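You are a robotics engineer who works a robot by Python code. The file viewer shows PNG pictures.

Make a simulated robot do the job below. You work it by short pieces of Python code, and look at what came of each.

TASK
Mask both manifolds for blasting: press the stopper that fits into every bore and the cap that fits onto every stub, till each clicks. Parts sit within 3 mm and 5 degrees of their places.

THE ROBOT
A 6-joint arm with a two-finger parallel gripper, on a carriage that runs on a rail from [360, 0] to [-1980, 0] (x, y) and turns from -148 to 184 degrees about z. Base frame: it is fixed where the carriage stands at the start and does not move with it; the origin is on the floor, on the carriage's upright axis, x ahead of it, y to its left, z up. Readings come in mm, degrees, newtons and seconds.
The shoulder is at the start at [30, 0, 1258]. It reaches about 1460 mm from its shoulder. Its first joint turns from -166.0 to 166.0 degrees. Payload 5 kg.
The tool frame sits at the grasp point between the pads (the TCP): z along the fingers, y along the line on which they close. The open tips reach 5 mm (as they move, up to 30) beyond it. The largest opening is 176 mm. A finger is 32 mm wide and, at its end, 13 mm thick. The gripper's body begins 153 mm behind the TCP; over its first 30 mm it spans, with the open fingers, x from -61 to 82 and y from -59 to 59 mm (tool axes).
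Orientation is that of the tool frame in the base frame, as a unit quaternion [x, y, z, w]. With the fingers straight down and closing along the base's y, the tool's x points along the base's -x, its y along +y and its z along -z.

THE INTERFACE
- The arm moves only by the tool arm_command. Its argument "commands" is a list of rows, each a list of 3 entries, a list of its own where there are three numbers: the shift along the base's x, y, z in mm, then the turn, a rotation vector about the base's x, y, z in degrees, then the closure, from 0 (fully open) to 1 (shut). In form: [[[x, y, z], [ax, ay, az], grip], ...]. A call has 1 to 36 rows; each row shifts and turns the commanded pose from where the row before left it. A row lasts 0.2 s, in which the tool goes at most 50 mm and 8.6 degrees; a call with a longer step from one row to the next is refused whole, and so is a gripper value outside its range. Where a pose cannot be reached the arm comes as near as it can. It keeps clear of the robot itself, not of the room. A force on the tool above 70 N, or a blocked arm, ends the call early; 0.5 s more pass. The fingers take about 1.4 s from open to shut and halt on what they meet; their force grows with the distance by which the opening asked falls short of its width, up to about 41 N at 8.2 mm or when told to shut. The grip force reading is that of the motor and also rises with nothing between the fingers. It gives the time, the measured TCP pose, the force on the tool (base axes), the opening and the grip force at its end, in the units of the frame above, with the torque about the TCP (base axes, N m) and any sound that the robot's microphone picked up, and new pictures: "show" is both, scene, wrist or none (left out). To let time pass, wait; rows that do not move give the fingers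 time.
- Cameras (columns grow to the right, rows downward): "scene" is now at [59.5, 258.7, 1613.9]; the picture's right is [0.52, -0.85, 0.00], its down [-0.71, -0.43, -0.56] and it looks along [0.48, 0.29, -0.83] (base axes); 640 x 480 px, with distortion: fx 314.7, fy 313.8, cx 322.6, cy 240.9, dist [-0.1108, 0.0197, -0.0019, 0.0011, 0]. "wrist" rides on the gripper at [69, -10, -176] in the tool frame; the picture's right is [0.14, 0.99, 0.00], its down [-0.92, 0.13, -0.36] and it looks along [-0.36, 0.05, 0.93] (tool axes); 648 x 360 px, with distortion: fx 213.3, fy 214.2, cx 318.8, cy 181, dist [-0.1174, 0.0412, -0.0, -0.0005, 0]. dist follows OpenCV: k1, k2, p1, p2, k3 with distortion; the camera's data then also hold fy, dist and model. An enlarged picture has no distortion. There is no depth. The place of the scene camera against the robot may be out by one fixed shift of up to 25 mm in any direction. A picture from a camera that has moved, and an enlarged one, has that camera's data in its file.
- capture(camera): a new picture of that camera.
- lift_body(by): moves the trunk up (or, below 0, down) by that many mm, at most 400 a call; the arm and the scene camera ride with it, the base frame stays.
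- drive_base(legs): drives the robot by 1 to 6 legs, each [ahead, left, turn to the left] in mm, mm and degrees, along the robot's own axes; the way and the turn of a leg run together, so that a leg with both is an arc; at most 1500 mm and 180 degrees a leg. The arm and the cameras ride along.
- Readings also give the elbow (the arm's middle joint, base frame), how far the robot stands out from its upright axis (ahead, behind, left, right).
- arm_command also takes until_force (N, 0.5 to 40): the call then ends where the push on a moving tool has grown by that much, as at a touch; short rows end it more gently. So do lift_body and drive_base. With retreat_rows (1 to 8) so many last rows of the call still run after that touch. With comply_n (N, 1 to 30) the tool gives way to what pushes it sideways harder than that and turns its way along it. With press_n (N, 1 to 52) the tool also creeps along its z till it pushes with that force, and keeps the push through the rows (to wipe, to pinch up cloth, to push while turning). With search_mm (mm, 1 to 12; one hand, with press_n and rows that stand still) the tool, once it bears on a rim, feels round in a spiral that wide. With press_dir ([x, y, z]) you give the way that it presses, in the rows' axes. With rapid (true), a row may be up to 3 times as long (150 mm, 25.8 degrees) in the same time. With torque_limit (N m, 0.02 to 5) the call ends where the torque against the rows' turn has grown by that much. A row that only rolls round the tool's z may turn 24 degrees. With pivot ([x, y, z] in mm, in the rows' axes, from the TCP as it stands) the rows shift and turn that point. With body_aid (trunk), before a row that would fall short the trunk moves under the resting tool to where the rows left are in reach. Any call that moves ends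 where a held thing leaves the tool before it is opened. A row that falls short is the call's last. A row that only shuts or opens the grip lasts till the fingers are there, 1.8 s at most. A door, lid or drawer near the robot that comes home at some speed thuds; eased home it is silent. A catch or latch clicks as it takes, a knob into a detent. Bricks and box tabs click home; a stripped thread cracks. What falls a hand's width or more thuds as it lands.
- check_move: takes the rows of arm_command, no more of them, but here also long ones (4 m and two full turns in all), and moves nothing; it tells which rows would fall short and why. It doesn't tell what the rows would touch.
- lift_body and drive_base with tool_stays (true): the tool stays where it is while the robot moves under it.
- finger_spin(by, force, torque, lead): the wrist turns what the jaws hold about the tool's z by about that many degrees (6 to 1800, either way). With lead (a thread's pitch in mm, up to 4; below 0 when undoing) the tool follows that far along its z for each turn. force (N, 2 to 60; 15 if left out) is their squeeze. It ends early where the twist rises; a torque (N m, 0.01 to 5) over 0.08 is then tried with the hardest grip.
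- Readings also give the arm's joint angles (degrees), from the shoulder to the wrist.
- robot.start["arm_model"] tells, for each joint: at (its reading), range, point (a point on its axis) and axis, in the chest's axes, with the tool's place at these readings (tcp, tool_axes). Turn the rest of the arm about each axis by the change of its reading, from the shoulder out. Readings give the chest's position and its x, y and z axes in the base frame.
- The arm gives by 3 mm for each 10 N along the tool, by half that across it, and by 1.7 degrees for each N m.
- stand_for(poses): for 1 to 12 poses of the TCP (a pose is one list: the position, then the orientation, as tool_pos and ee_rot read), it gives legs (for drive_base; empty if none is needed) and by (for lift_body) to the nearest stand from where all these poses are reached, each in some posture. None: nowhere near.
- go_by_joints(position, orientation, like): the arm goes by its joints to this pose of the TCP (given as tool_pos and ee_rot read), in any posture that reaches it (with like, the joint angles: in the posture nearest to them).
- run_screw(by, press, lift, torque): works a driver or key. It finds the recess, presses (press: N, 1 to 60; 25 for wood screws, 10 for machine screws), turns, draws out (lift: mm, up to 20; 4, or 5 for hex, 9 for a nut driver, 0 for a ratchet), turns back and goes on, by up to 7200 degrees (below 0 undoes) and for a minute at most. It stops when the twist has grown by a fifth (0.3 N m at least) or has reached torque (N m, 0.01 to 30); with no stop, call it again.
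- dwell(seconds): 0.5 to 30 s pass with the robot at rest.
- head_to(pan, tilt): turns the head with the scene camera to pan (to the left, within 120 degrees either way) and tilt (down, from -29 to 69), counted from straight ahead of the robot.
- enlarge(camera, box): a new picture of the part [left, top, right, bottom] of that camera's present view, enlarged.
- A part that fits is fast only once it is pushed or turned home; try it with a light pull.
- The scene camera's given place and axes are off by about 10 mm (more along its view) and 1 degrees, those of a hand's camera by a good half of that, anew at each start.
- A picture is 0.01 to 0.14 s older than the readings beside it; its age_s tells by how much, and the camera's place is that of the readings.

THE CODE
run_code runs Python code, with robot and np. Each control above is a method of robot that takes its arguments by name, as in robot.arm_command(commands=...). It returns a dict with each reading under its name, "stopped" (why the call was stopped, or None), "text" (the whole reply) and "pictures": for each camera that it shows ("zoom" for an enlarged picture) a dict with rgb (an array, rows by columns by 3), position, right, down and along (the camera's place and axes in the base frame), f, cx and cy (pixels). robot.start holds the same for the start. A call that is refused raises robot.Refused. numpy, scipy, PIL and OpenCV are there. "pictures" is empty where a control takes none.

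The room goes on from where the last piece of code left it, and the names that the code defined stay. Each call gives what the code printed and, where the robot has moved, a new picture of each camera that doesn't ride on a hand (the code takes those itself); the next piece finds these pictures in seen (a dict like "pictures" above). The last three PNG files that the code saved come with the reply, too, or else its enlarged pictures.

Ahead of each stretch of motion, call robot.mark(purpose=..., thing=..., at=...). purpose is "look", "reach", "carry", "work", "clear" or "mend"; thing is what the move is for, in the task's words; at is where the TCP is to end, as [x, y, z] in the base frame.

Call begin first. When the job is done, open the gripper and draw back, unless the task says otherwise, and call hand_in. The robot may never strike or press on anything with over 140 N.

Request:
begin()

```text
The code runs in /workdir/runs/start0.
time: 0.0
tool_pos: [591.6, 156.4, 1220.0]
ee_rot: [0.0, 1.0, 0.0, 0.0]
wrist_force: [0.0, 1.2, 0.1]
torque: [0.03, -0.01, 0.01]
grip_width: 175.8
gripper_force: 0.0
joint angles: [-15.5, 16.7, 0.0, 120.5, 0.0, 42.8, 15.5]
elbow: [250.7, 59.2, 1868.2]
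trunk travel left (down, up): [-225.0, 125.0]
robot x, y, heading: [0.7, 1.1, -0.2]
stands out: [658.0, 2210.0, 396.0, 247.0]
chest position: [-0.1, -0.2, 1257.5]
chest axes: [[1.0, 0.0, 0.0], [0.0, 1.0, 0.0], [0.0, 0.0, 1.0]]
head pan, tilt: [31.5, 56.1]
at 0 s; pictures: scene
```

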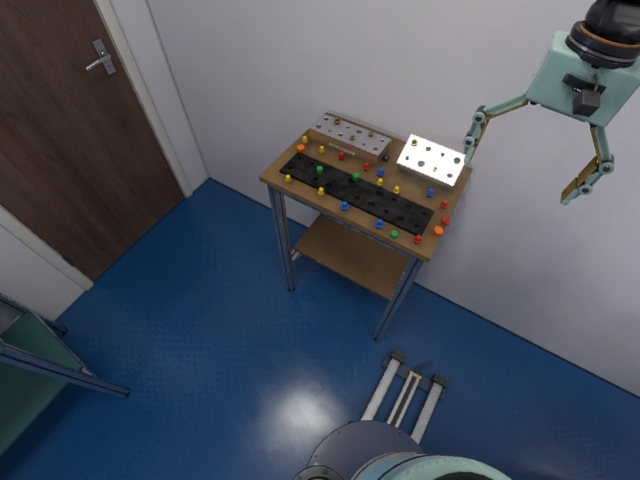

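```python
import numpy as np, cv2, json
from PIL import Image
print({k:v for k,v in robot.start.items() if k not in('pictures','text')})
p=robot.start['pictures']['scene']
print({k:v for k,v in p.items() if k!='rgb'})
z=robot.enlarge(camera='scene',box=[250,95,490,275])
print({k:v for k,v in z['pictures']['zoom'].items() if k!='rgb'}, z['pictures']['zoom']['rgb'].shape)
z1=robot.enlarge(camera='scene',box=[300,100,406,180])
z2=robot.enlarge(camera='scene',box=[380,120,486,200])
```

```text
{'stopped': None, 'time': 0.0, 'tool_pos': [591.6, 156.4, 1220.0], 'ee_rot': [0.0, 1.0, 0.0, 0.0], 'wrist_force': [0.0, 1.2, 0.1], 'torque': [0.03, -0.01, 0.01], 'grip_width': 175.8, 'gripper_force': 0.0, 'joint angles': [-15.5, 16.7, 0.0, 120.5, 0.0, 42.8, 15.5], 'elbow': [250.7, 59.2, 1868.2], 'trunk travel left (down, up)': [-225.0, 125.0], 'robot x, y, heading': [0.7, 1.1, -0.2], 'stands out': [658.0, 2210.0, 396.0, 247.0], 'chest position': [-0.1, -0.2, 1257.5], 'chest axes': [[1.0, 0.0, 0.0], [0.0, 1.0, 0.0], [0.0, 0.0, 1.0]], 'head pan, tilt': [31.5, 56.1], 'arm_model': {'at': [-15.52, 16.74, 0.0, 120.45, -0.01, 42.8, 15.52], 'range': [[-164.0, 164.0], [-84.0, 118.0], [0.0, 0.0], [2.0, 147.0], [-164.0, 164.0], [-115.0, 115.0], [-172.0, 172.0]], 'point': [[30.0, 0.0, -178.0], [30.0, 0.0, 0.0], [84.1, 15.0, 186.6], [251.9, 61.6, 609.1], [382.2, 97.8, 529.2], [591.7, 156.0, 294.5], [591.7, 155.9, 224.5]], 'axis': [[0.0, 0.0, -1.0], [-0.2675, 0.9635, 0.0], [0.0, 0.0, 0.0], [-0.2675, 0.9635, 0.0], [0.6547, 0.1818, -0.7337], [-0.2676, 0.9635, -0.0001], [0.0001, 0.0, -1.0]], 'slides': [False, False, False, False, False, False, False], 'tcp': [591.7, 155.9, -38.5], 'tool_axes': [[-1.0, -0.0001, -0.0001], [-0.0001, 1.0, 0.0], [0.0001, 0.0, -1.0]]}}
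{'position': array([  59.5,  258.7, 1613.9]), 'right': array([ 0.5228, -0.8524,  0.    ]), 'down': array([-0.7077, -0.434 , -0.5575]), 'along': array([ 0.4752,  0.2915, -0.8302]), 'f': 314.7, 'cx': 322.6, 'cy': 240.9, 'fy': 313.8, 'dist': array([-0.1108,  0.0197, -0.0019,  0.0011,  0.    ]), 'model': 'radial', 'age_s': 0.03}
{'position': array([  59.5,  258.7, 1613.9]), 'right': array([ 0.5228, -0.8524,  0.    ]), 'down': array([-0.7077, -0.434 , -0.5575]), 'along': array([ 0.4752,  0.2915, -0.8302]), 'f': 797.0, 'cx': 191.2, 'cy': 389.9, 'age_s': 0.03} (480, 640, 3)
at 0 s; pictures: 002_zoom.png, 003_zoom.png, 004_zoom.png
```

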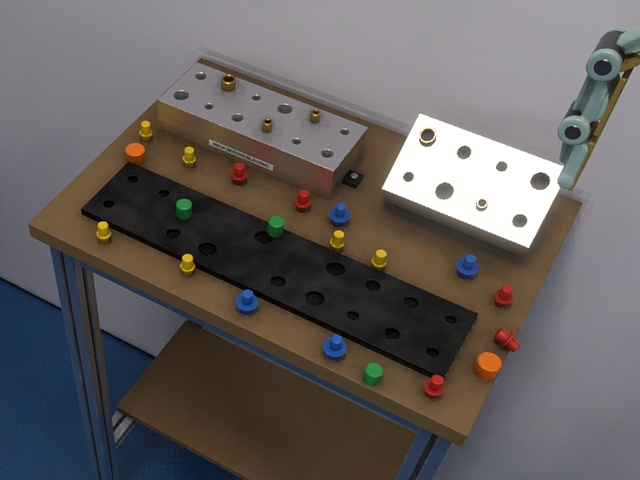

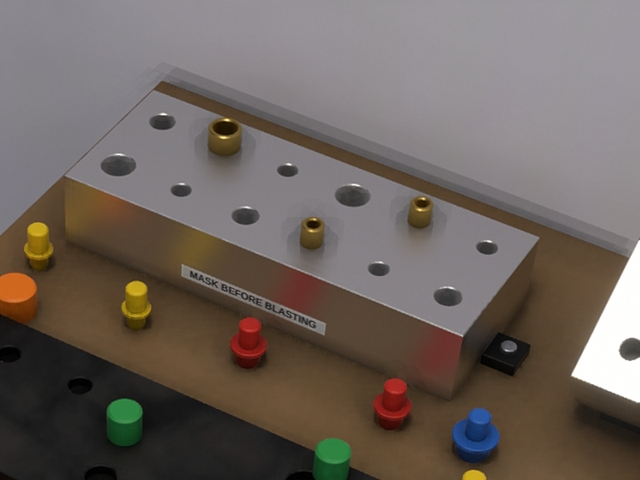

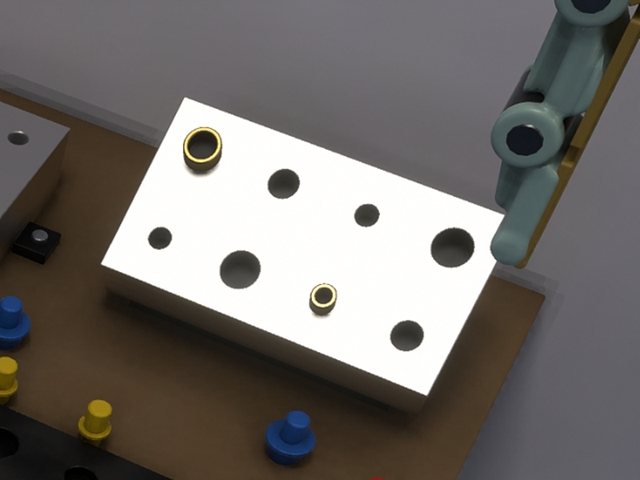

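```python
Z={}
Z['m1']=z1['pictures']['zoom'];Z['m2']=z2['pictures']['zoom'];Z['all']=z['pictures']['zoom']
Z['a']=robot.enlarge(camera='scene',box=[255,125,361,205])['pictures']['zoom']
Z['b']=robot.enlarge(camera='scene',box=[320,160,426,240])['pictures']['zoom']
Z['c']=robot.enlarge(camera='scene',box=[370,180,476,260])['pictures']['zoom']
```

```text
at 0 s; pictures: 005_zoom.png, 006_zoom.png, 007_zoom.png
```

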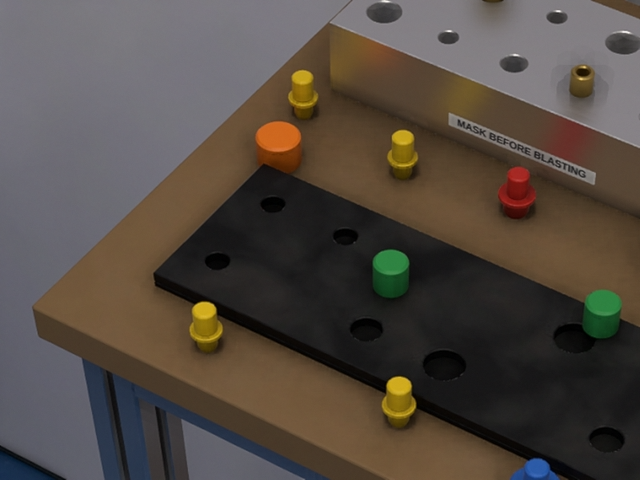

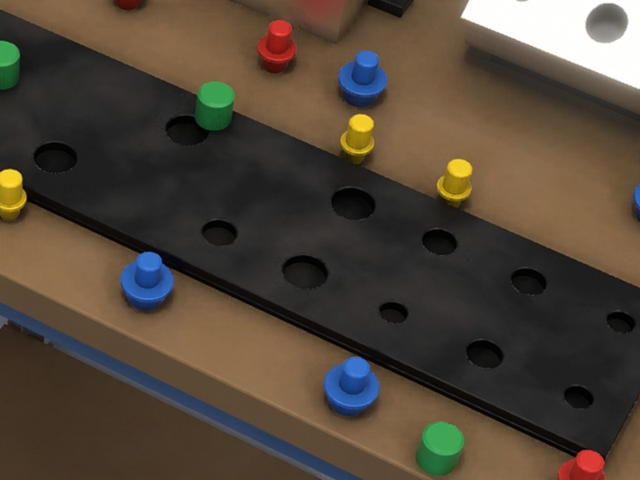

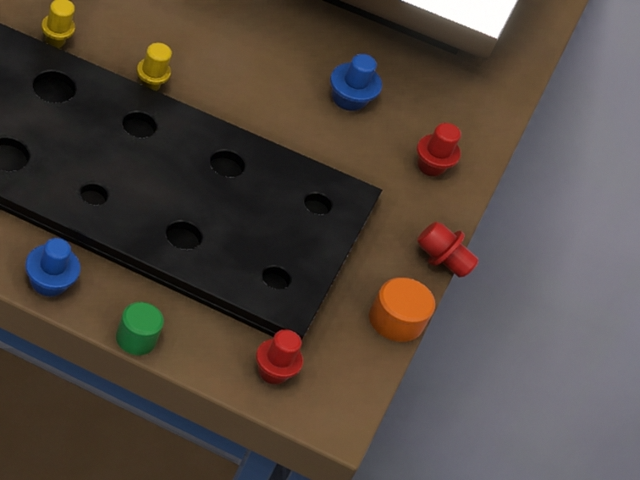

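```python
w=robot.capture(camera='wrist')
W0=w['pictures']['wrist']
print({k:v for k,v in W0.items() if k!='rgb'})
Image.fromarray(W0['rgb']).resize((1296,720),Image.LANCZOS).save('w0.png')
Z['d']=robot.enlarge(camera='scene',box=[420,200,473,240])['pictures']['zoom']
Image.fromarray(Z['d']['rgb']).save('d.png')
```

```text
{'position': array([ 521.7,  146. , 1395.2]), 'right': array([-1.390e-01,  9.903e-01,  2.000e-04]), 'down': array([0.9229, 0.1294, 0.3625]), 'along': array([ 0.359 ,  0.0506, -0.932 ]), 'f': 213.3, 'cx': 318.8, 'cy': 181.0, 'fy': 214.2, 'dist': array([-0.1174,  0.0412, -0.    , -0.0005,  0.    ]), 'model': 'radial', 'age_s': 0.047}
at 0 s; pictures: w0.png, d.png
```

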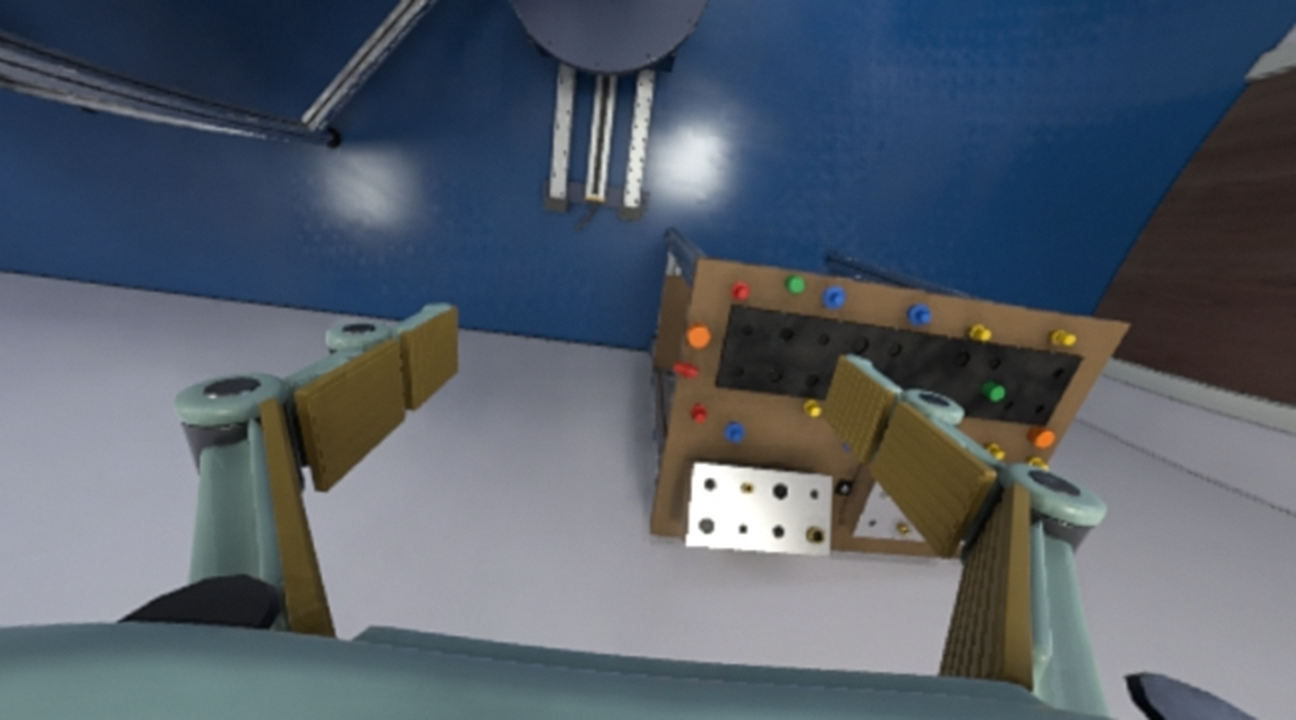

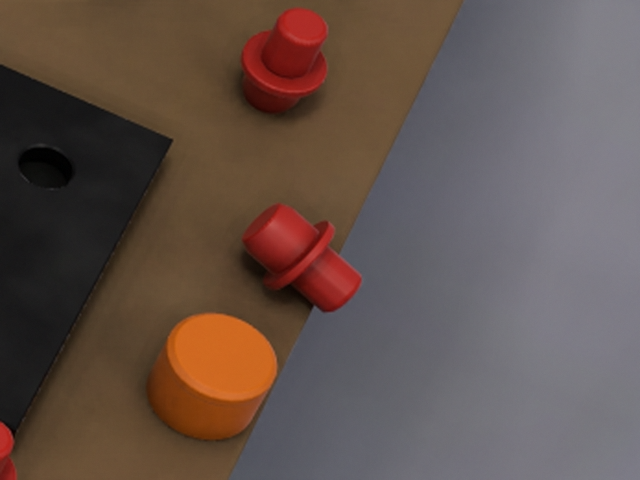

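```python
W={}
W['a']=robot.enlarge(camera='wrist',box=[320,120,460,225])['pictures']['zoom']
W['b']=robot.enlarge(camera='wrist',box=[320,195,460,300])['pictures']['zoom']
W['c']=robot.enlarge(camera='wrist',box=[440,140,580,245])['pictures']['zoom']
for k in W: print({kk:v for kk,v in W[k].items() if kk!='rgb'},W[k]['rgb'].shape)
```

```text
{'position': array([ 521.7,  146. , 1395.2]), 'right': array([-1.390e-01,  9.903e-01,  2.000e-04]), 'down': array([0.9229, 0.1294, 0.3625]), 'along': array([ 0.359 ,  0.0506, -0.932 ]), 'f': 693.4, 'cx': 79.0, 'cy': 209.1, 'age_s': 0.047} (359, 648, 3)
{'position': array([ 521.7,  146. , 1395.2]), 'right': array([-1.390e-01,  9.903e-01,  2.000e-04]), 'down': array([0.9229, 0.1294, 0.3625]), 'along': array([ 0.359 ,  0.0506, -0.932 ]), 'f': 674.2, 'cx': 81.4, 'cy': -44.4, 'age_s': 0.047} (359, 648, 3)
{'position': array([ 521.7,  146. , 1395.2]), 'right': array([-1.390e-01,  9.903e-01,  2.000e-04]), 'down': array([0.9229, 0.1294, 0.3625]), 'along': array([ 0.359 ,  0.0506, -0.932 ]), 'f': 675.0, 'cx': -324.7, 'cy': 140.2, 'age_s': 0.047} (359, 648, 3)
at 0 s; pictures: 010_zoom.png, 011_zoom.png, 012_zoom.png
```

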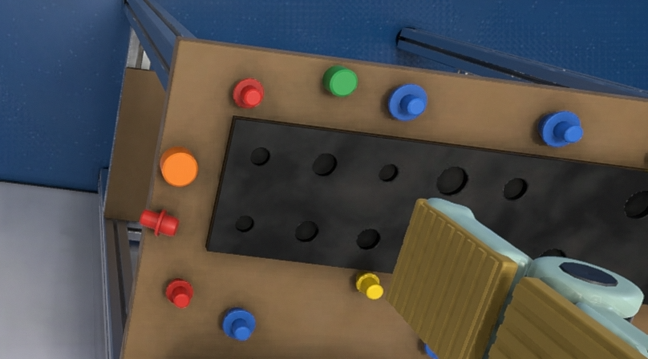

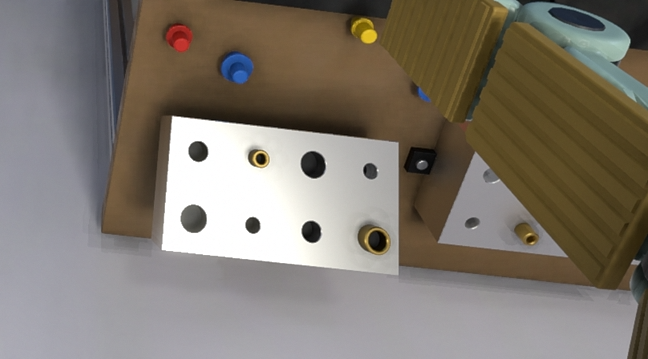

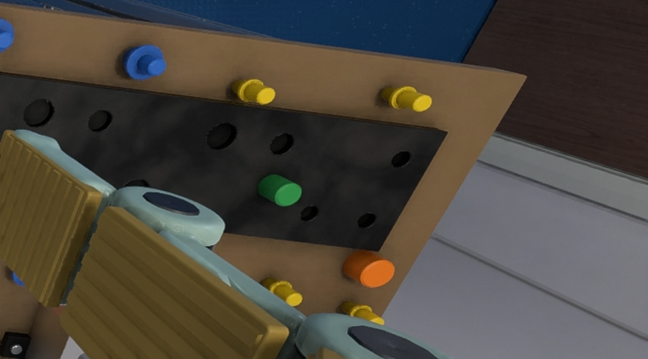

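```python
from scipy.spatial.transform import Rotation as Rot
from scipy.optimize import least_squares
np.set_printoptions(precision=2,suppress=True,linewidth=150)
def ray(p,u,v):
    if 'dist' in p and p.get('dist') is not None and np.any(p['dist']):
        K=np.array([[p['f'],0,p['cx']],[0,p.get('fy',p['f']),p['cy']],[0,0,1]])
        x,y=cv2.undistortPoints(np.array([[[u,v]]],float),K,np.array(p['dist']))[0,0]
    else:
        x=(u-p['cx'])/p['f'];y=(v-p['cy'])/p['f']
    d=np.array(p['along'])+x*np.array(p['right'])+y*np.array(p['down'])
    return np.array(p['position'],float),d/np.linalg.norm(d)
def tri(rs):
    A=np.zeros((3,3));b=np.zeros(3)
    for o,d in rs:
        M=np.eye(3)-np.outer(d,d);A+=M;b+=M@o
    X=np.linalg.solve(A,b)
    return X,[round(float(np.linalg.norm(np.cross(X-o,d))),1) for o,d in rs]
def onz(p,u,v,z):
    o,d=ray(p,u,v);return o+d*(z-o[2])/d[2]
pairs={
'tabFR':(('c',356,470),('a',179,40)),
'tabFL':(('a',33,307),('c',526,75)),
'tabBR':(('m2',545,294),('b',102,233)),
'matFR':(('c',304,333),('a',234,116)),
'matBR':(('c',381,190),('a',207,247)),
'matFL':(('a',154,274),('c',447,130)),
'm2FR':(('m2',427,396),('b',171,116)),
'm2FL':(('m2',102,264),('b',398,142)),
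'm2BL':(('m2',185,98),('b',399,274)),
'm2h_f4':(('m2',407,335),('b',198,151)),
'm2h_b4':(('m2',452,247),('b',193,218)),
'm2h_b3':(('m2',367,215),('b',253,225)),
'm2h_b2':(('m2',283,183),('b',311,231)),
'm2h_f2':(('m2',240,269),('b',313,164)),
'm2h_f1':(('m2',160,237),('b',370,171)),
'm2s_f3':(('m2',323,295),('b',260,159)),
'm2s_b1':(('m2',202,146),('b',377,240)),
'm1BR':(('m1',539,238),('b',440,242)),
'm1h':(('m1',487,247),('b',472,223)),
'orangeR':(('c',404,301),('a',180,168)),
'greenF':(('c',143,320),('a',343,82)),
'redF':(('c',287,342),('a',251,97)),
'blue':(('c',363,65),('a',241,330)),
'yFL':(('a',204,312),('c',421,102)),
'orangeL':(('a',279,137),('c',380,273)),
}
for k,(a,b) in pairs.items():
    print(k,*tri([ray(Z[a[0]],a[1],a[2]),ray(W[b[0]],b[1],b[2])]))
```

```text
tabFR [580.17 230.94 881.7 ] [3.6, 3.6]
tabFL [572.26 811.22 899.46] [3.8, 3.8]
tabBR [1006.31  234.04  878.01] [0.7, 0.7]
matFR [626.89 279.3  898.04] [4.4, 4.4]
matBR [733.62 280.5  895.08] [2.8, 2.8]
matFL [620.41 763.95 908.63] [3.5, 3.5]
m2FR [833.82 265.36 925.05] [1.1, 1.1]
m2FL [826.25 452.05 934.88] [0.8, 0.8]
m2BL [906.48 451.04 993.95] [0.0, 0.0]
m2h_f4 [852.31 288.79 942.35] [0.8, 0.8]
m2h_b4 [895.69 288.81 970.44] [0.6, 0.6]
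m2h_b3 [892.38 335.76 974.01] [0.2, 0.2]
m2h_b2 [891.87 383.05 974.68] [0.7, 0.7]
m2h_f2 [849.45 382.95 945.9 ] [0.9, 0.9]
m2h_f1 [848.67 429.93 947.45] [0.9, 0.9]
m2s_f3 [845.84 336.35 952.47] [1.0, 1.0]
m2s_b1 [882.86 429.44 986.36] [0.4, 0.4]
m1BR [916.41 514.58 941.42] [0.2, 0.2]
m1h [894.67 536.97 939.67] [0.4, 0.4]
orangeR [671.11 246.42 897.77] [2.9, 2.9]
greenF [590.64 348.51 902.59] [3.2, 3.2]
redF [609.09 284.48 909.61] [3.6, 3.6]
blue [795.76 318.29 909.4 ] [2.1, 2.1]
yFL [599.57 714.41 923.2 ] [3.4, 3.4]
orangeL [742.21 763.47 918.33] [1.6, 1.6]
at 0 s; pictures: none, as the robot has not moved
```

```python
tops={'y1':('a',302,78),'y2':('a',403,138),'y3':('a',204,312),'y4':('a',399,387),'y5':('b',361,123),'y6':('b',460,168),
'r1':('a',519,176),'r2':('b',280,29),'r3':('c',448,133),'r4':('c',287,342),
'b1':('b',367,60),'b2':('c',363,65),'b3':('b',149,262),'b4':('b',356,368),
'g1':('a',391,263),'g2':('b',216,94),'g3':('c',143,320),'o1':('a',279,137),'o2':('c',404,301),'rL':('c',448,250)}
for k,(n,u,v) in tops.items():
    print(k,onz(Z[n],u,v,{'y':917,'r':915,'b':913,'g':910,'o':905}[k[0]]))
m1={'f1':(118,164),'f2':(181,189),'f3':(245,215),'f4':(312,224),'f5':(378,268),'f6':(448,296),'b1':(162,121),'b2':(225,126),'b3':(287,170),'b4':(352,195),'b5':(421,202),'b6':(487,247)}
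for k,(u,v) in m1.items(): print(k,onz(Z['m1'],u,v,941+(12 if k in('f4','b2','b5') else 0)))
print(robot.check_move(commands=[[[300,600,-250],[0,0,0],0.8]])['text'])
print(robot.check_move(commands=[[[260,130,-250],[0,-35,0],0.8]])['text'])
```

```text
y1 [796.37 783.75 917.  ]
y2 [782.01 704.96 917.  ]
y3 [607.89 721.96 917.  ]
y4 [616.11 605.31 917.  ]
y5 [746.05 469.82 917.  ]
y6 [743.58 412.67 917.  ]
r1 [790.75 633.33 915.  ]
r2 [789.33 538.93 915.  ]
r3 [770.   266.46 915.  ]
r4 [606.98 287.5  915.  ]
b1 [794.38 488.75 913.  ]
b2 [793.98 319.7  913.  ]
b3 [608.28 519.12 913.  ]
b4 [602.06 402.7  913.  ]
g1 [697.76 660.87 910.  ]
g2 [731.93 547.24 910.  ]
g3 [587.24 350.42 910.  ]
o1 [757.35 774.82 905.  ]
o2 [666.59 249.11 905.  ]
rL [698.2  241.66 915.  ]
f1 [847.55 758.31 941.  ]
f2 [846.91 713.96 941.  ]
f3 [845.8  669.74 941.  ]
f4 [844.81 625.78 953.  ]
f5 [844.38 581.73 941.  ]
f6 [843.57 537.12 941.  ]
b1 [897.47 757.67 941.  ]
b2 [898.09 714.   953.  ]
b3 [895.47 669.18 941.  ]
b4 [894.87 625.05 941.  ]
b5 [895.15 581.55 953.  ]
b6 [893.6  536.73 941.  ]
would fall short: row 1 (row 1: the arm is stretched; short by 26.0 mm and 0.0 degrees; no clear posture reaches the last pose from here; it does with the tool turned by [30.0, 0.0, 0.0] degrees about the base axes; with body_aid the robot looks for a place from which the rows are in reach)
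every row is in reach
at 0 s; pictures: scene
```

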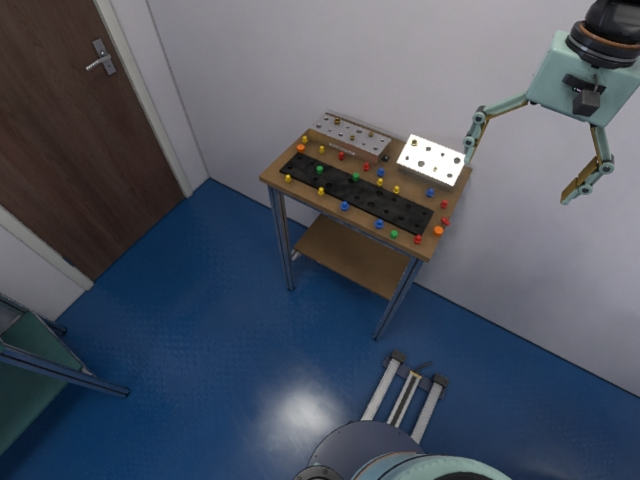

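```python
R0=Rot.from_quat([0,1,0,0])
def Q(R): return [float(x) for x in R.as_quat()]
Rt=Rot.from_euler('y',-35,degrees=True)*R0
print(Rt.as_matrix())
Rh=Rot.from_euler('x',72,degrees=True)*R0
print(Rh.as_matrix())
poses=[[[897,760,1040],Q(R0)],[[897,760,960],Q(R0)],[[797,785,925],Q(R0)],[[607,287,925],Q(R0)],[[870,290,1000],Q(Rt)],[[830,430,970],Q(Rt)],[[700,215,905],Q(Rh)]]
try:
    r=robot.stand_for(poses=poses);print(r['text'])
except Exception as e:
    print(e)
    r=robot.stand_for(poses=[p[0]+p[1] for p in poses]);print(r['text'])
```

```text
[[-0.82  0.    0.57]
 [ 0.    1.    0.  ]
 [-0.57  0.   -0.82]]
[[-1.    0.    0.  ]
 [ 0.    0.31  0.95]
 [ 0.    0.95 -0.31]]
a pose must be a list of 7 entries
legs: [[225.2, 0.0, 0.0]]
by: 0.0
at 0 s; pictures: scene
```

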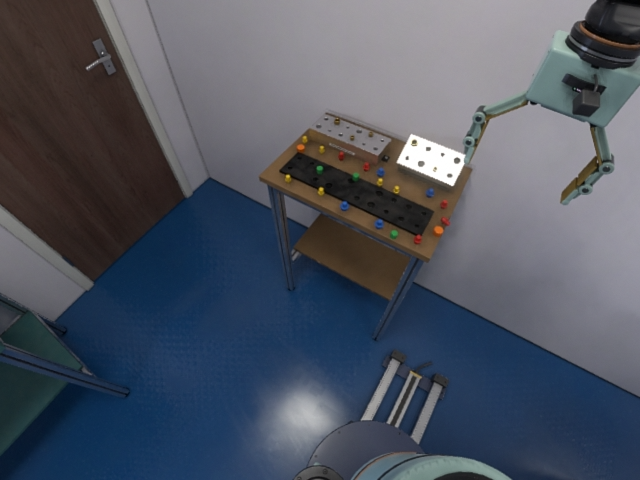

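```python
robot.mark(purpose='reach',thing='stoppers and manifolds',at=[817,156,1220])
r=robot.drive_base(legs=[[225,0,0]])
print(r['text'])
S1=r['pictures']['scene']
```

```text
time: 1.9
tool_pos: [820.7, 155.8, 1219.0]
ee_rot: [-0.001, 1.0, 0.0, 0.0]
wrist_force: [-1.0, 0.8, 0.0]
torque: [-0.03, -0.02, -0.01]
grip_width: 175.8
gripper_force: 0.1
joint angles: [-15.5, 16.8, 0.0, 120.4, 0.0, 42.8, 15.5]
elbow: [480.1, 62.5, 1864.8]
trunk travel left (down, up): [-225.0, 125.0]
robot x, y, heading: [227.9, -0.6, 0.4]
stands out: [659.0, 2440.0, 396.0, 247.0]
chest position: [230.3, -0.0, 1258.5]
chest axes: [[1.0, 0.0014, 0.0], [-0.0014, 1.0, 0.0], [0.0, 0.0, 1.0]]
head pan, tilt: [31.5, 56.1]
at 2 s; pictures: scene
```

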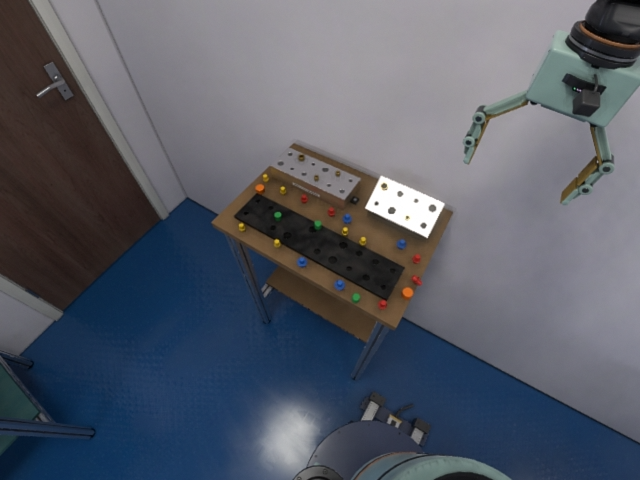

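```python
import time, pickle
last=r
def proj(p,X):
    X=np.atleast_2d(X)-np.array(p['position'])
    x=X@np.array(p['right']);y=X@np.array(p['down']);z=X@np.array(p['along'])
    x=x/z;y=y/z
    if p.get('dist') is not None:
        k1,k2,p1,p2,k3=p['dist'];r2=x*x+y*y;c=1+k1*r2+k2*r2*r2+k3*r2**3
        x,y=x*c+2*p1*x*y+p2*(r2+2*x*x),y*c+p1*(r2+2*y*y)+2*p2*x*y
    return np.stack([p['f']*x+p['cx'],p.get('fy',p['f'])*y+p['cy']],1)
def mosaic(cam,box,zoom=5):
    Wd,Hd=(648,360) if cam=='wrist' else (640,480)
    tw,th=int(Wd/zoom),int(Hd/zoom)
    l,t,rr,b=box
    nx=max(1,int(np.ceil((rr-l-tw)/(tw*0.8)))+1);ny=max(1,int(np.ceil((b-t-th)/(th*0.75)))+1)
    tiles=[]
    for y0 in np.linspace(t,max(t,b-th),ny):
        for x0 in np.linspace(l,max(l,rr-tw),nx):
            x0=int(min(max(x0,0),Wd-tw));y0=int(min(max(y0,0),Hd-th))
            res=robot.enlarge(camera=cam,box=[x0,y0,x0+tw,y0+th])
            tiles.append(res['pictures']['zoom'])
    f=(213.3 if cam=='wrist' else 314.7)*zoom
    xs=[];ys=[]
    for T in tiles:
        h,w=T['rgb'].shape[:2]
        xs+=[(0-T['cx'])/T['f'],(w-1-T['cx'])/T['f']];ys+=[(0-T['cy'])/T['f'],(h-1-T['cy'])/T['f']]
    cx=-min(xs)*f;cy=-min(ys)*f;w=int((max(xs)-min(xs))*f);h=int((max(ys)-min(ys))*f)
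    acc=np.zeros((h,w,3),np.float32);ws=np.zeros((h,w),np.float32)
    for T in tiles:
        s=f/T['f'];M=np.array([[s,0,cx-s*T['cx']],[0,s,cy-s*T['cy']]])
        hh,ww=T['rgb'].shape[:2]
        wy=np.minimum(np.arange(hh),np.arange(hh)[::-1])[:,None];wx=np.minimum(np.arange(ww),np.arange(ww)[::-1])[None,:]
        wt=(np.minimum(wy,wx).astype(np.float32))**2
        wt=cv2.warpAffine(wt,M,(w,h))
        acc+=cv2.warpAffine(T['rgb'].astype(np.float32),M,(w,h),flags=cv2.INTER_CUBIC,borderMode=cv2.BORDER_REPLICATE)*wt[...,None];ws+=wt
    img=np.clip(acc/np.maximum(ws,1e-6)[...,None],0,255).astype(np.uint8)
    T=tiles[0]
    return dict(rgb=img,position=np.array(T['position']),right=np.array(T['right']),down=np.array(T['down']),along=np.array(T['along']),f=f,cx=cx,cy=cy,cam=cam,tp=np.array(last['tool_pos']),tq=np.array(last['ee_rot']),gw=last['grip_width'],n=len(tiles))
def save(p,name,s=1):
    im=Image.fromarray(p['rgb'] if isinstance(p,dict) else p)
    if s!=1: im=im.resize((int(im.width*s),int(im.height*s)),Image.LANCZOS)
    im.save(name)
V={}
t0=time.time()
V['s1']=mosaic('scene',[205,135,460,335],6)
print(time.time()-t0,V['s1']['n'],V['s1']['rgb'].shape)
w=robot.capture(camera='wrist');print(w.keys())
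save(w['pictures']['wrist'],'w.png',2)
save(V['s1'],'s1.png')
```

```text
13.732491254806519 9 (1241, 1583, 3)
dict_keys(['stopped', 'text', 'taken', 'pictures'])
at 2 s; pictures: w.png, s1.png
```

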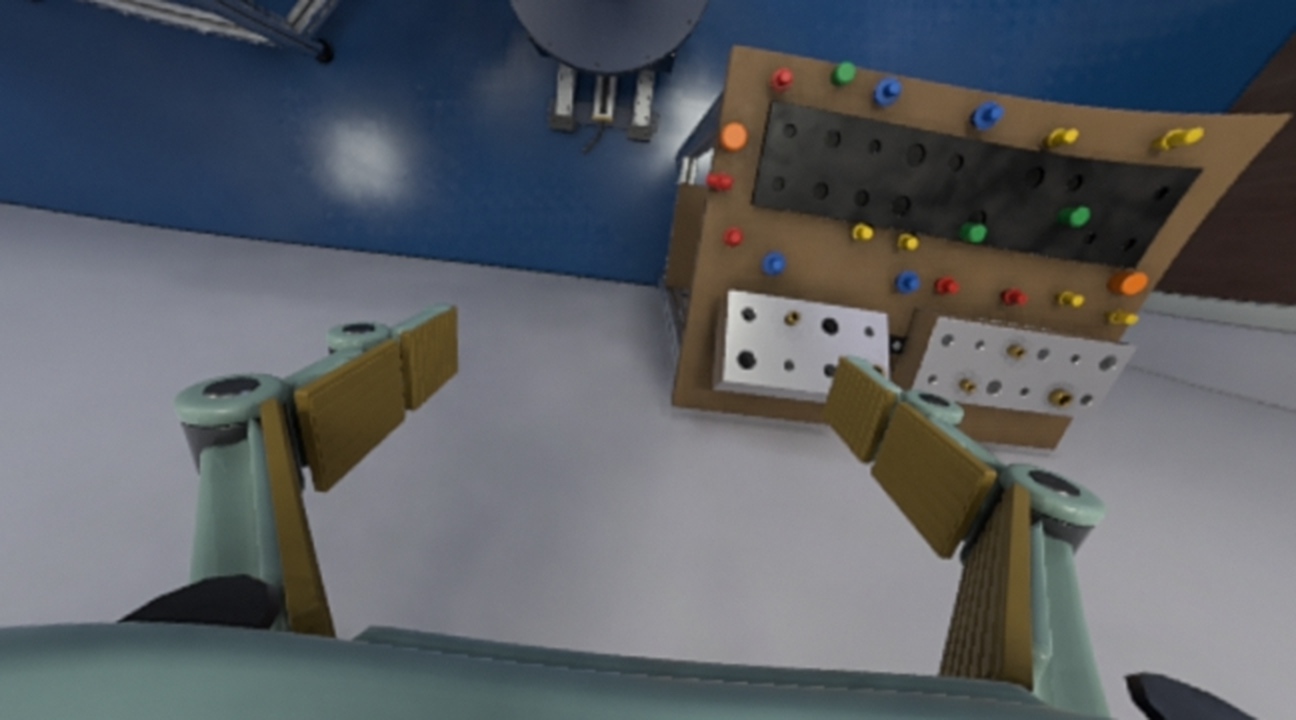

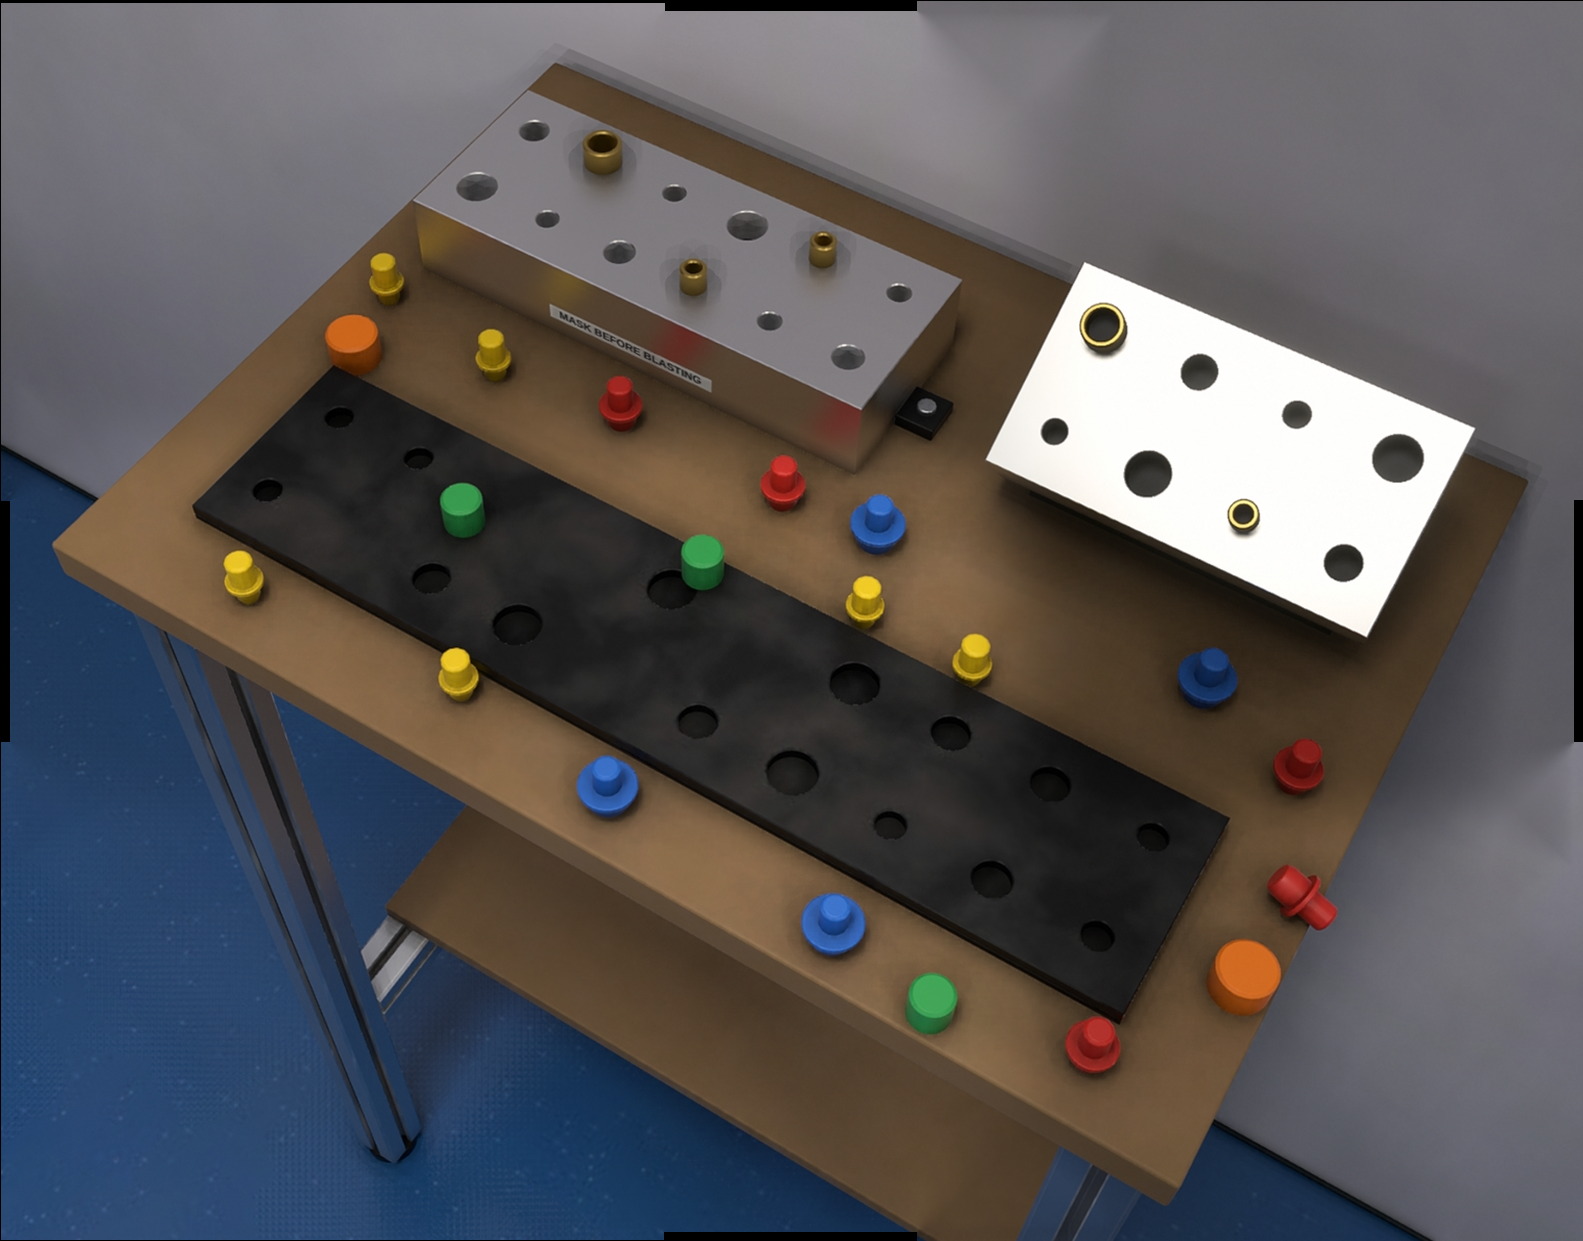

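```python
V['w1']=mosaic('wrist',[325,15,620,230],4)
print(V['w1']['n'],V['w1']['rgb'].shape)
save(V['w1'],'w1.png')
V['w1f']=mosaic('wrist',[140,140,250,255],4)
save(V['w1f'],'w1f.png')
```

```text
9 (941, 1285, 3)
at 2 s; pictures: w1.png, w1f.png
```

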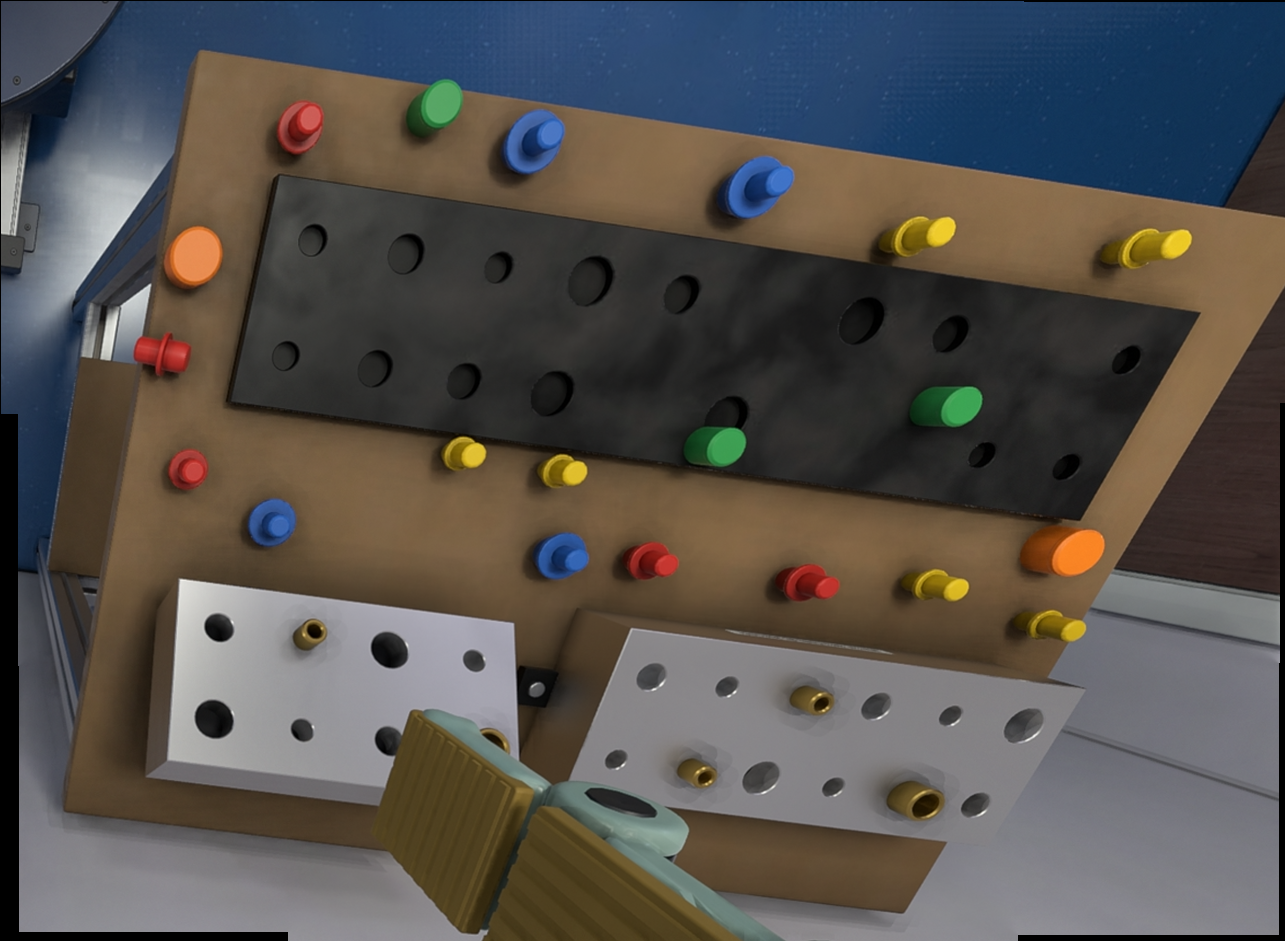

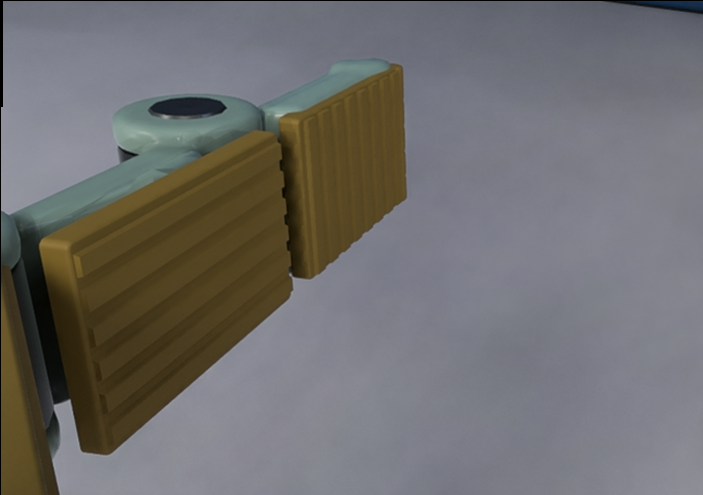

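```python
print(V['w1']['position'],V['w1']['tp'],V['w1']['tq'])
for p in (W0,V['w1']):
    with np.printoptions(precision=5): print(np.array([p['right'],p['down'],p['along']]))
print(robot.start['text'])
print(w['text'],w['taken'])
def pose(r=None):
    r=r or last
    return np.array(r['tool_pos'],float),Rot.from_quat(r['ee_rot'])
def G(width): return float(np.clip(1-width/176.,0,1))
from scipy.spatial.transform import Slerp
def plan(p0,R0_,g0,wps,vmax=42,wmax=7.5,blend=25,ease=True):
    """wps: list of (pos,Rot,grip). Returns rows along a corner-rounded path."""
    P=[np.array(p0,float)]+[np.array(w[0],float) for w in wps]
    Rs=[R0_]+[w[1] for w in wps];Gs=[g0]+[w[2] for w in wps]
    L=[max(np.linalg.norm(P[i+1]-P[i]),np.degrees((Rs[i+1]*Rs[i].inv()).magnitude())*vmax/wmax,abs(Gs[i+1]-Gs[i])*7*vmax,1e-3) for i in range(len(wps))]
    s=np.r_[0,np.cumsum(L)];T=s[-1]
    sl=Slerp(s,Rot.concatenate(Rs));P=np.array(P)
    def at(u):
        b=min(blend,u,T-u)
        us=np.clip(u+np.linspace(-b,b,9),0,T)
        return np.array([np.interp(us,s,P[:,k]).mean() for k in range(3)]),sl(float(np.clip(u,0,T))),float(np.interp(u,s,Gs))
    for n in range(1,200):
        v=np.array([min(1,(i+1)/2.2,(n-i)/3.) for i in range(n)]) if ease else np.ones(n)
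        if v.sum()*vmax>=T: break
    us=np.cumsum(v)/v.sum()*T
    rows=[];pp,Rp=P[0],Rs[0]
    for u in us:
        p,R,g=at(min(u,T))
        rows.append([[float(x) for x in p-pp],[float(x) for x in (R*Rp.inv()).as_rotvec(degrees=True)],g]);pp,Rp=p,R
    return rows
grip=0.0
def brief(r):
    print('t',r['time'],'pos',r['tool_pos'],'rot',r['ee_rot'],'F',r['wrist_force'],'T',r['torque'],'w',r['grip_width'],'gf',r['gripper_force'],'stop',r['stopped'],{k:v for k,v in r.items() if k not in ('time','tool_pos','ee_rot','wrist_force','torque','grip_width','gripper_force','stopped','text','pictures','joint angles','elbow','trunk travel left (down, up)','robot x, y, heading','stands out','chest position','chest axes','head pan, tilt')})
def cmd(rows,**kw):
    global last,grip
    r=robot.arm_command(commands=rows,**kw);last=r;grip=rows[-1][2];brief(r);return r
def go(wps,**kw):
    p,R=pose()
    pk={k:kw.pop(k) for k in ('vmax','wmax','blend','ease') if k in kw}
    rows=plan(p,R,grip,wps,**pk)
    for i in range(0,len(rows),36): r=cmd(rows[i:i+36],**kw)
    return r
p,R=pose()
print(np.array([r_[0]+r_[1]+[r_[2]] for r_ in plan(p,R,0,[([800,340,1120],Rot.from_euler('z',15,degrees=True)*R0,0.5)])]))
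```

```text
[ 751.   147.  1395.8] [ 820.7  155.8 1219. ] [-0.  1.  0.  0.]
[[-0.139   0.9903  0.0002]
 [ 0.9229  0.1294  0.3625]
 [ 0.359   0.0506 -0.932 ]]
[[-0.1393  0.9903 -0.0008]
 [ 0.9234  0.1302  0.3612]
 [ 0.3579  0.0497 -0.9325]]
time: 0.0
tool_pos: [591.6, 156.4, 1220.0]
ee_rot: [0.0, 1.0, 0.0, 0.0]
wrist_force: [0.0, 1.2, 0.1]
torque: [0.03, -0.01, 0.01]
grip_width: 175.8
gripper_force: 0.0
joint angles: [-15.5, 16.7, 0.0, 120.5, 0.0, 42.8, 15.5]
elbow: [250.7, 59.2, 1868.2]
trunk travel left (down, up): [-225.0, 125.0]
robot x, y, heading: [0.7, 1.1, -0.2]
stands out: [658.0, 2210.0, 396.0, 247.0]
chest position: [-0.1, -0.2, 1257.5]
chest axes: [[1.0, 0.0, 0.0], [0.0, 1.0, 0.0], [0.0, 0.0, 1.0]]
head pan, tilt: [31.5, 56.1]
taken 
[[ -1.75  15.61  -8.39   0.     0.     1.26   0.04]
 [ -3.51  31.22 -16.78   0.     0.     2.52   0.13]
 [ -3.86  34.34 -18.46   0.     0.     2.78   0.22]
 [ -3.86  34.34 -18.46   0.     0.     2.78   0.31]
 [ -3.86  34.34 -18.46   0.     0.     2.78   0.41]
 [ -2.57  22.89 -12.31   0.     0.     1.85   0.47]
 [ -1.29  11.45  -6.15   0.     0.     0.93   0.5 ]]
at 2 s; pictures: none, as the robot has not moved
```

```python
def Ry(yaw,tilt=0): return Rot.from_euler('y',-tilt,degrees=True)*Rot.from_euler('z',yaw,degrees=True)*R0
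robot.mark(purpose='reach',thing='blue stopper',at=[794,489,930])
r=go([([803,370,1110],Ry(18),0.6)],show='wrist')
save(r['pictures']['wrist'],'w.png',2)
```

```text
t 3.9 pos [802.7, 372.2, 1110.1] rot [-0.154, 0.988, -0.003, -0.002] F [-0.4, 0.5, 0.0] T [-0.04, -0.05, -0.02] w 70.3 gf 0.0 stop None {"joints allow a turn about the tool's z of": [150.0, -190.0]}
at 4 s; pictures: scene, w.png
```

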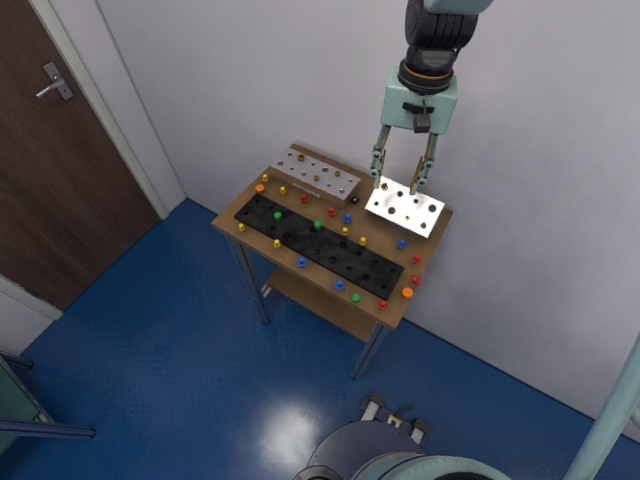

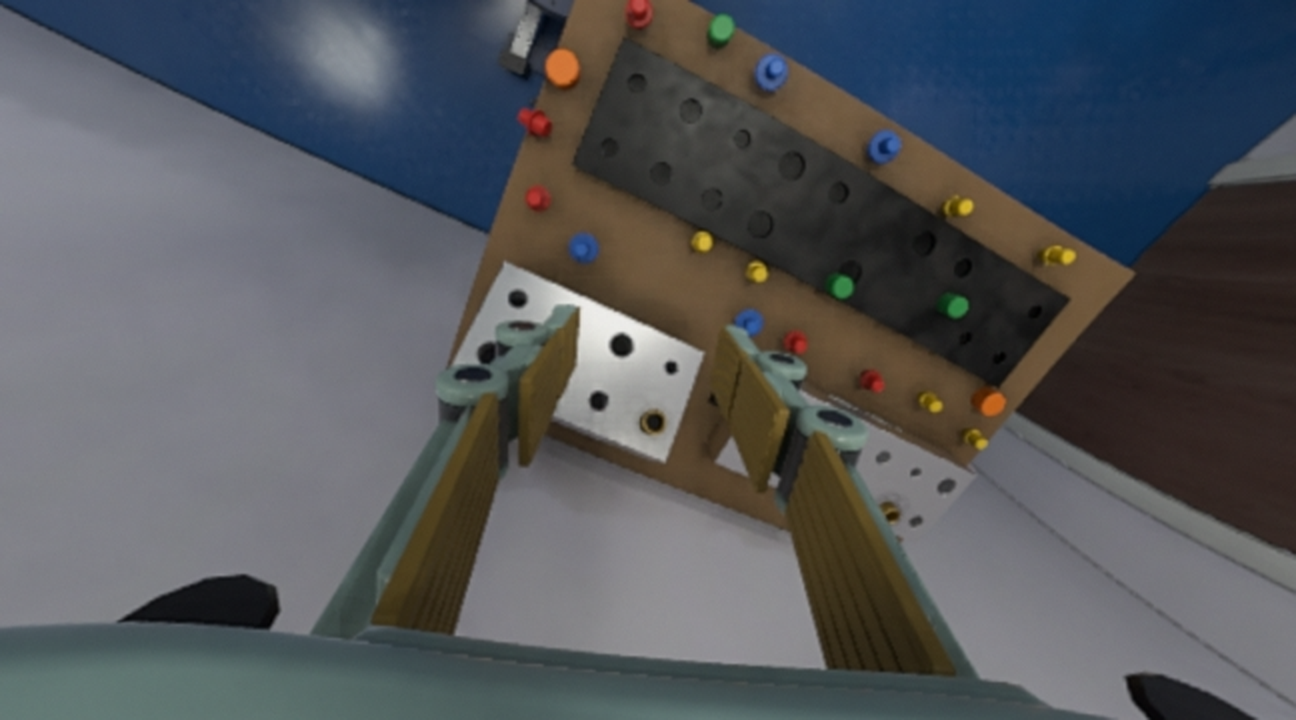

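```python
V['w2']=mosaic('wrist',[215,0,560,275],4)
print(V['w2']['n'],V['w2']['rgb'].shape,V['w2']['position'])
save(V['w2'],'w2.png')
V['s2']=mosaic('scene',[350,80,480,215],6)
save(V['s2'],'s2.png')
```

```text
12 (1200, 1530, 3) [ 739.6  342.4 1288. ]
at 4 s; pictures: w2.png, s2.png
```

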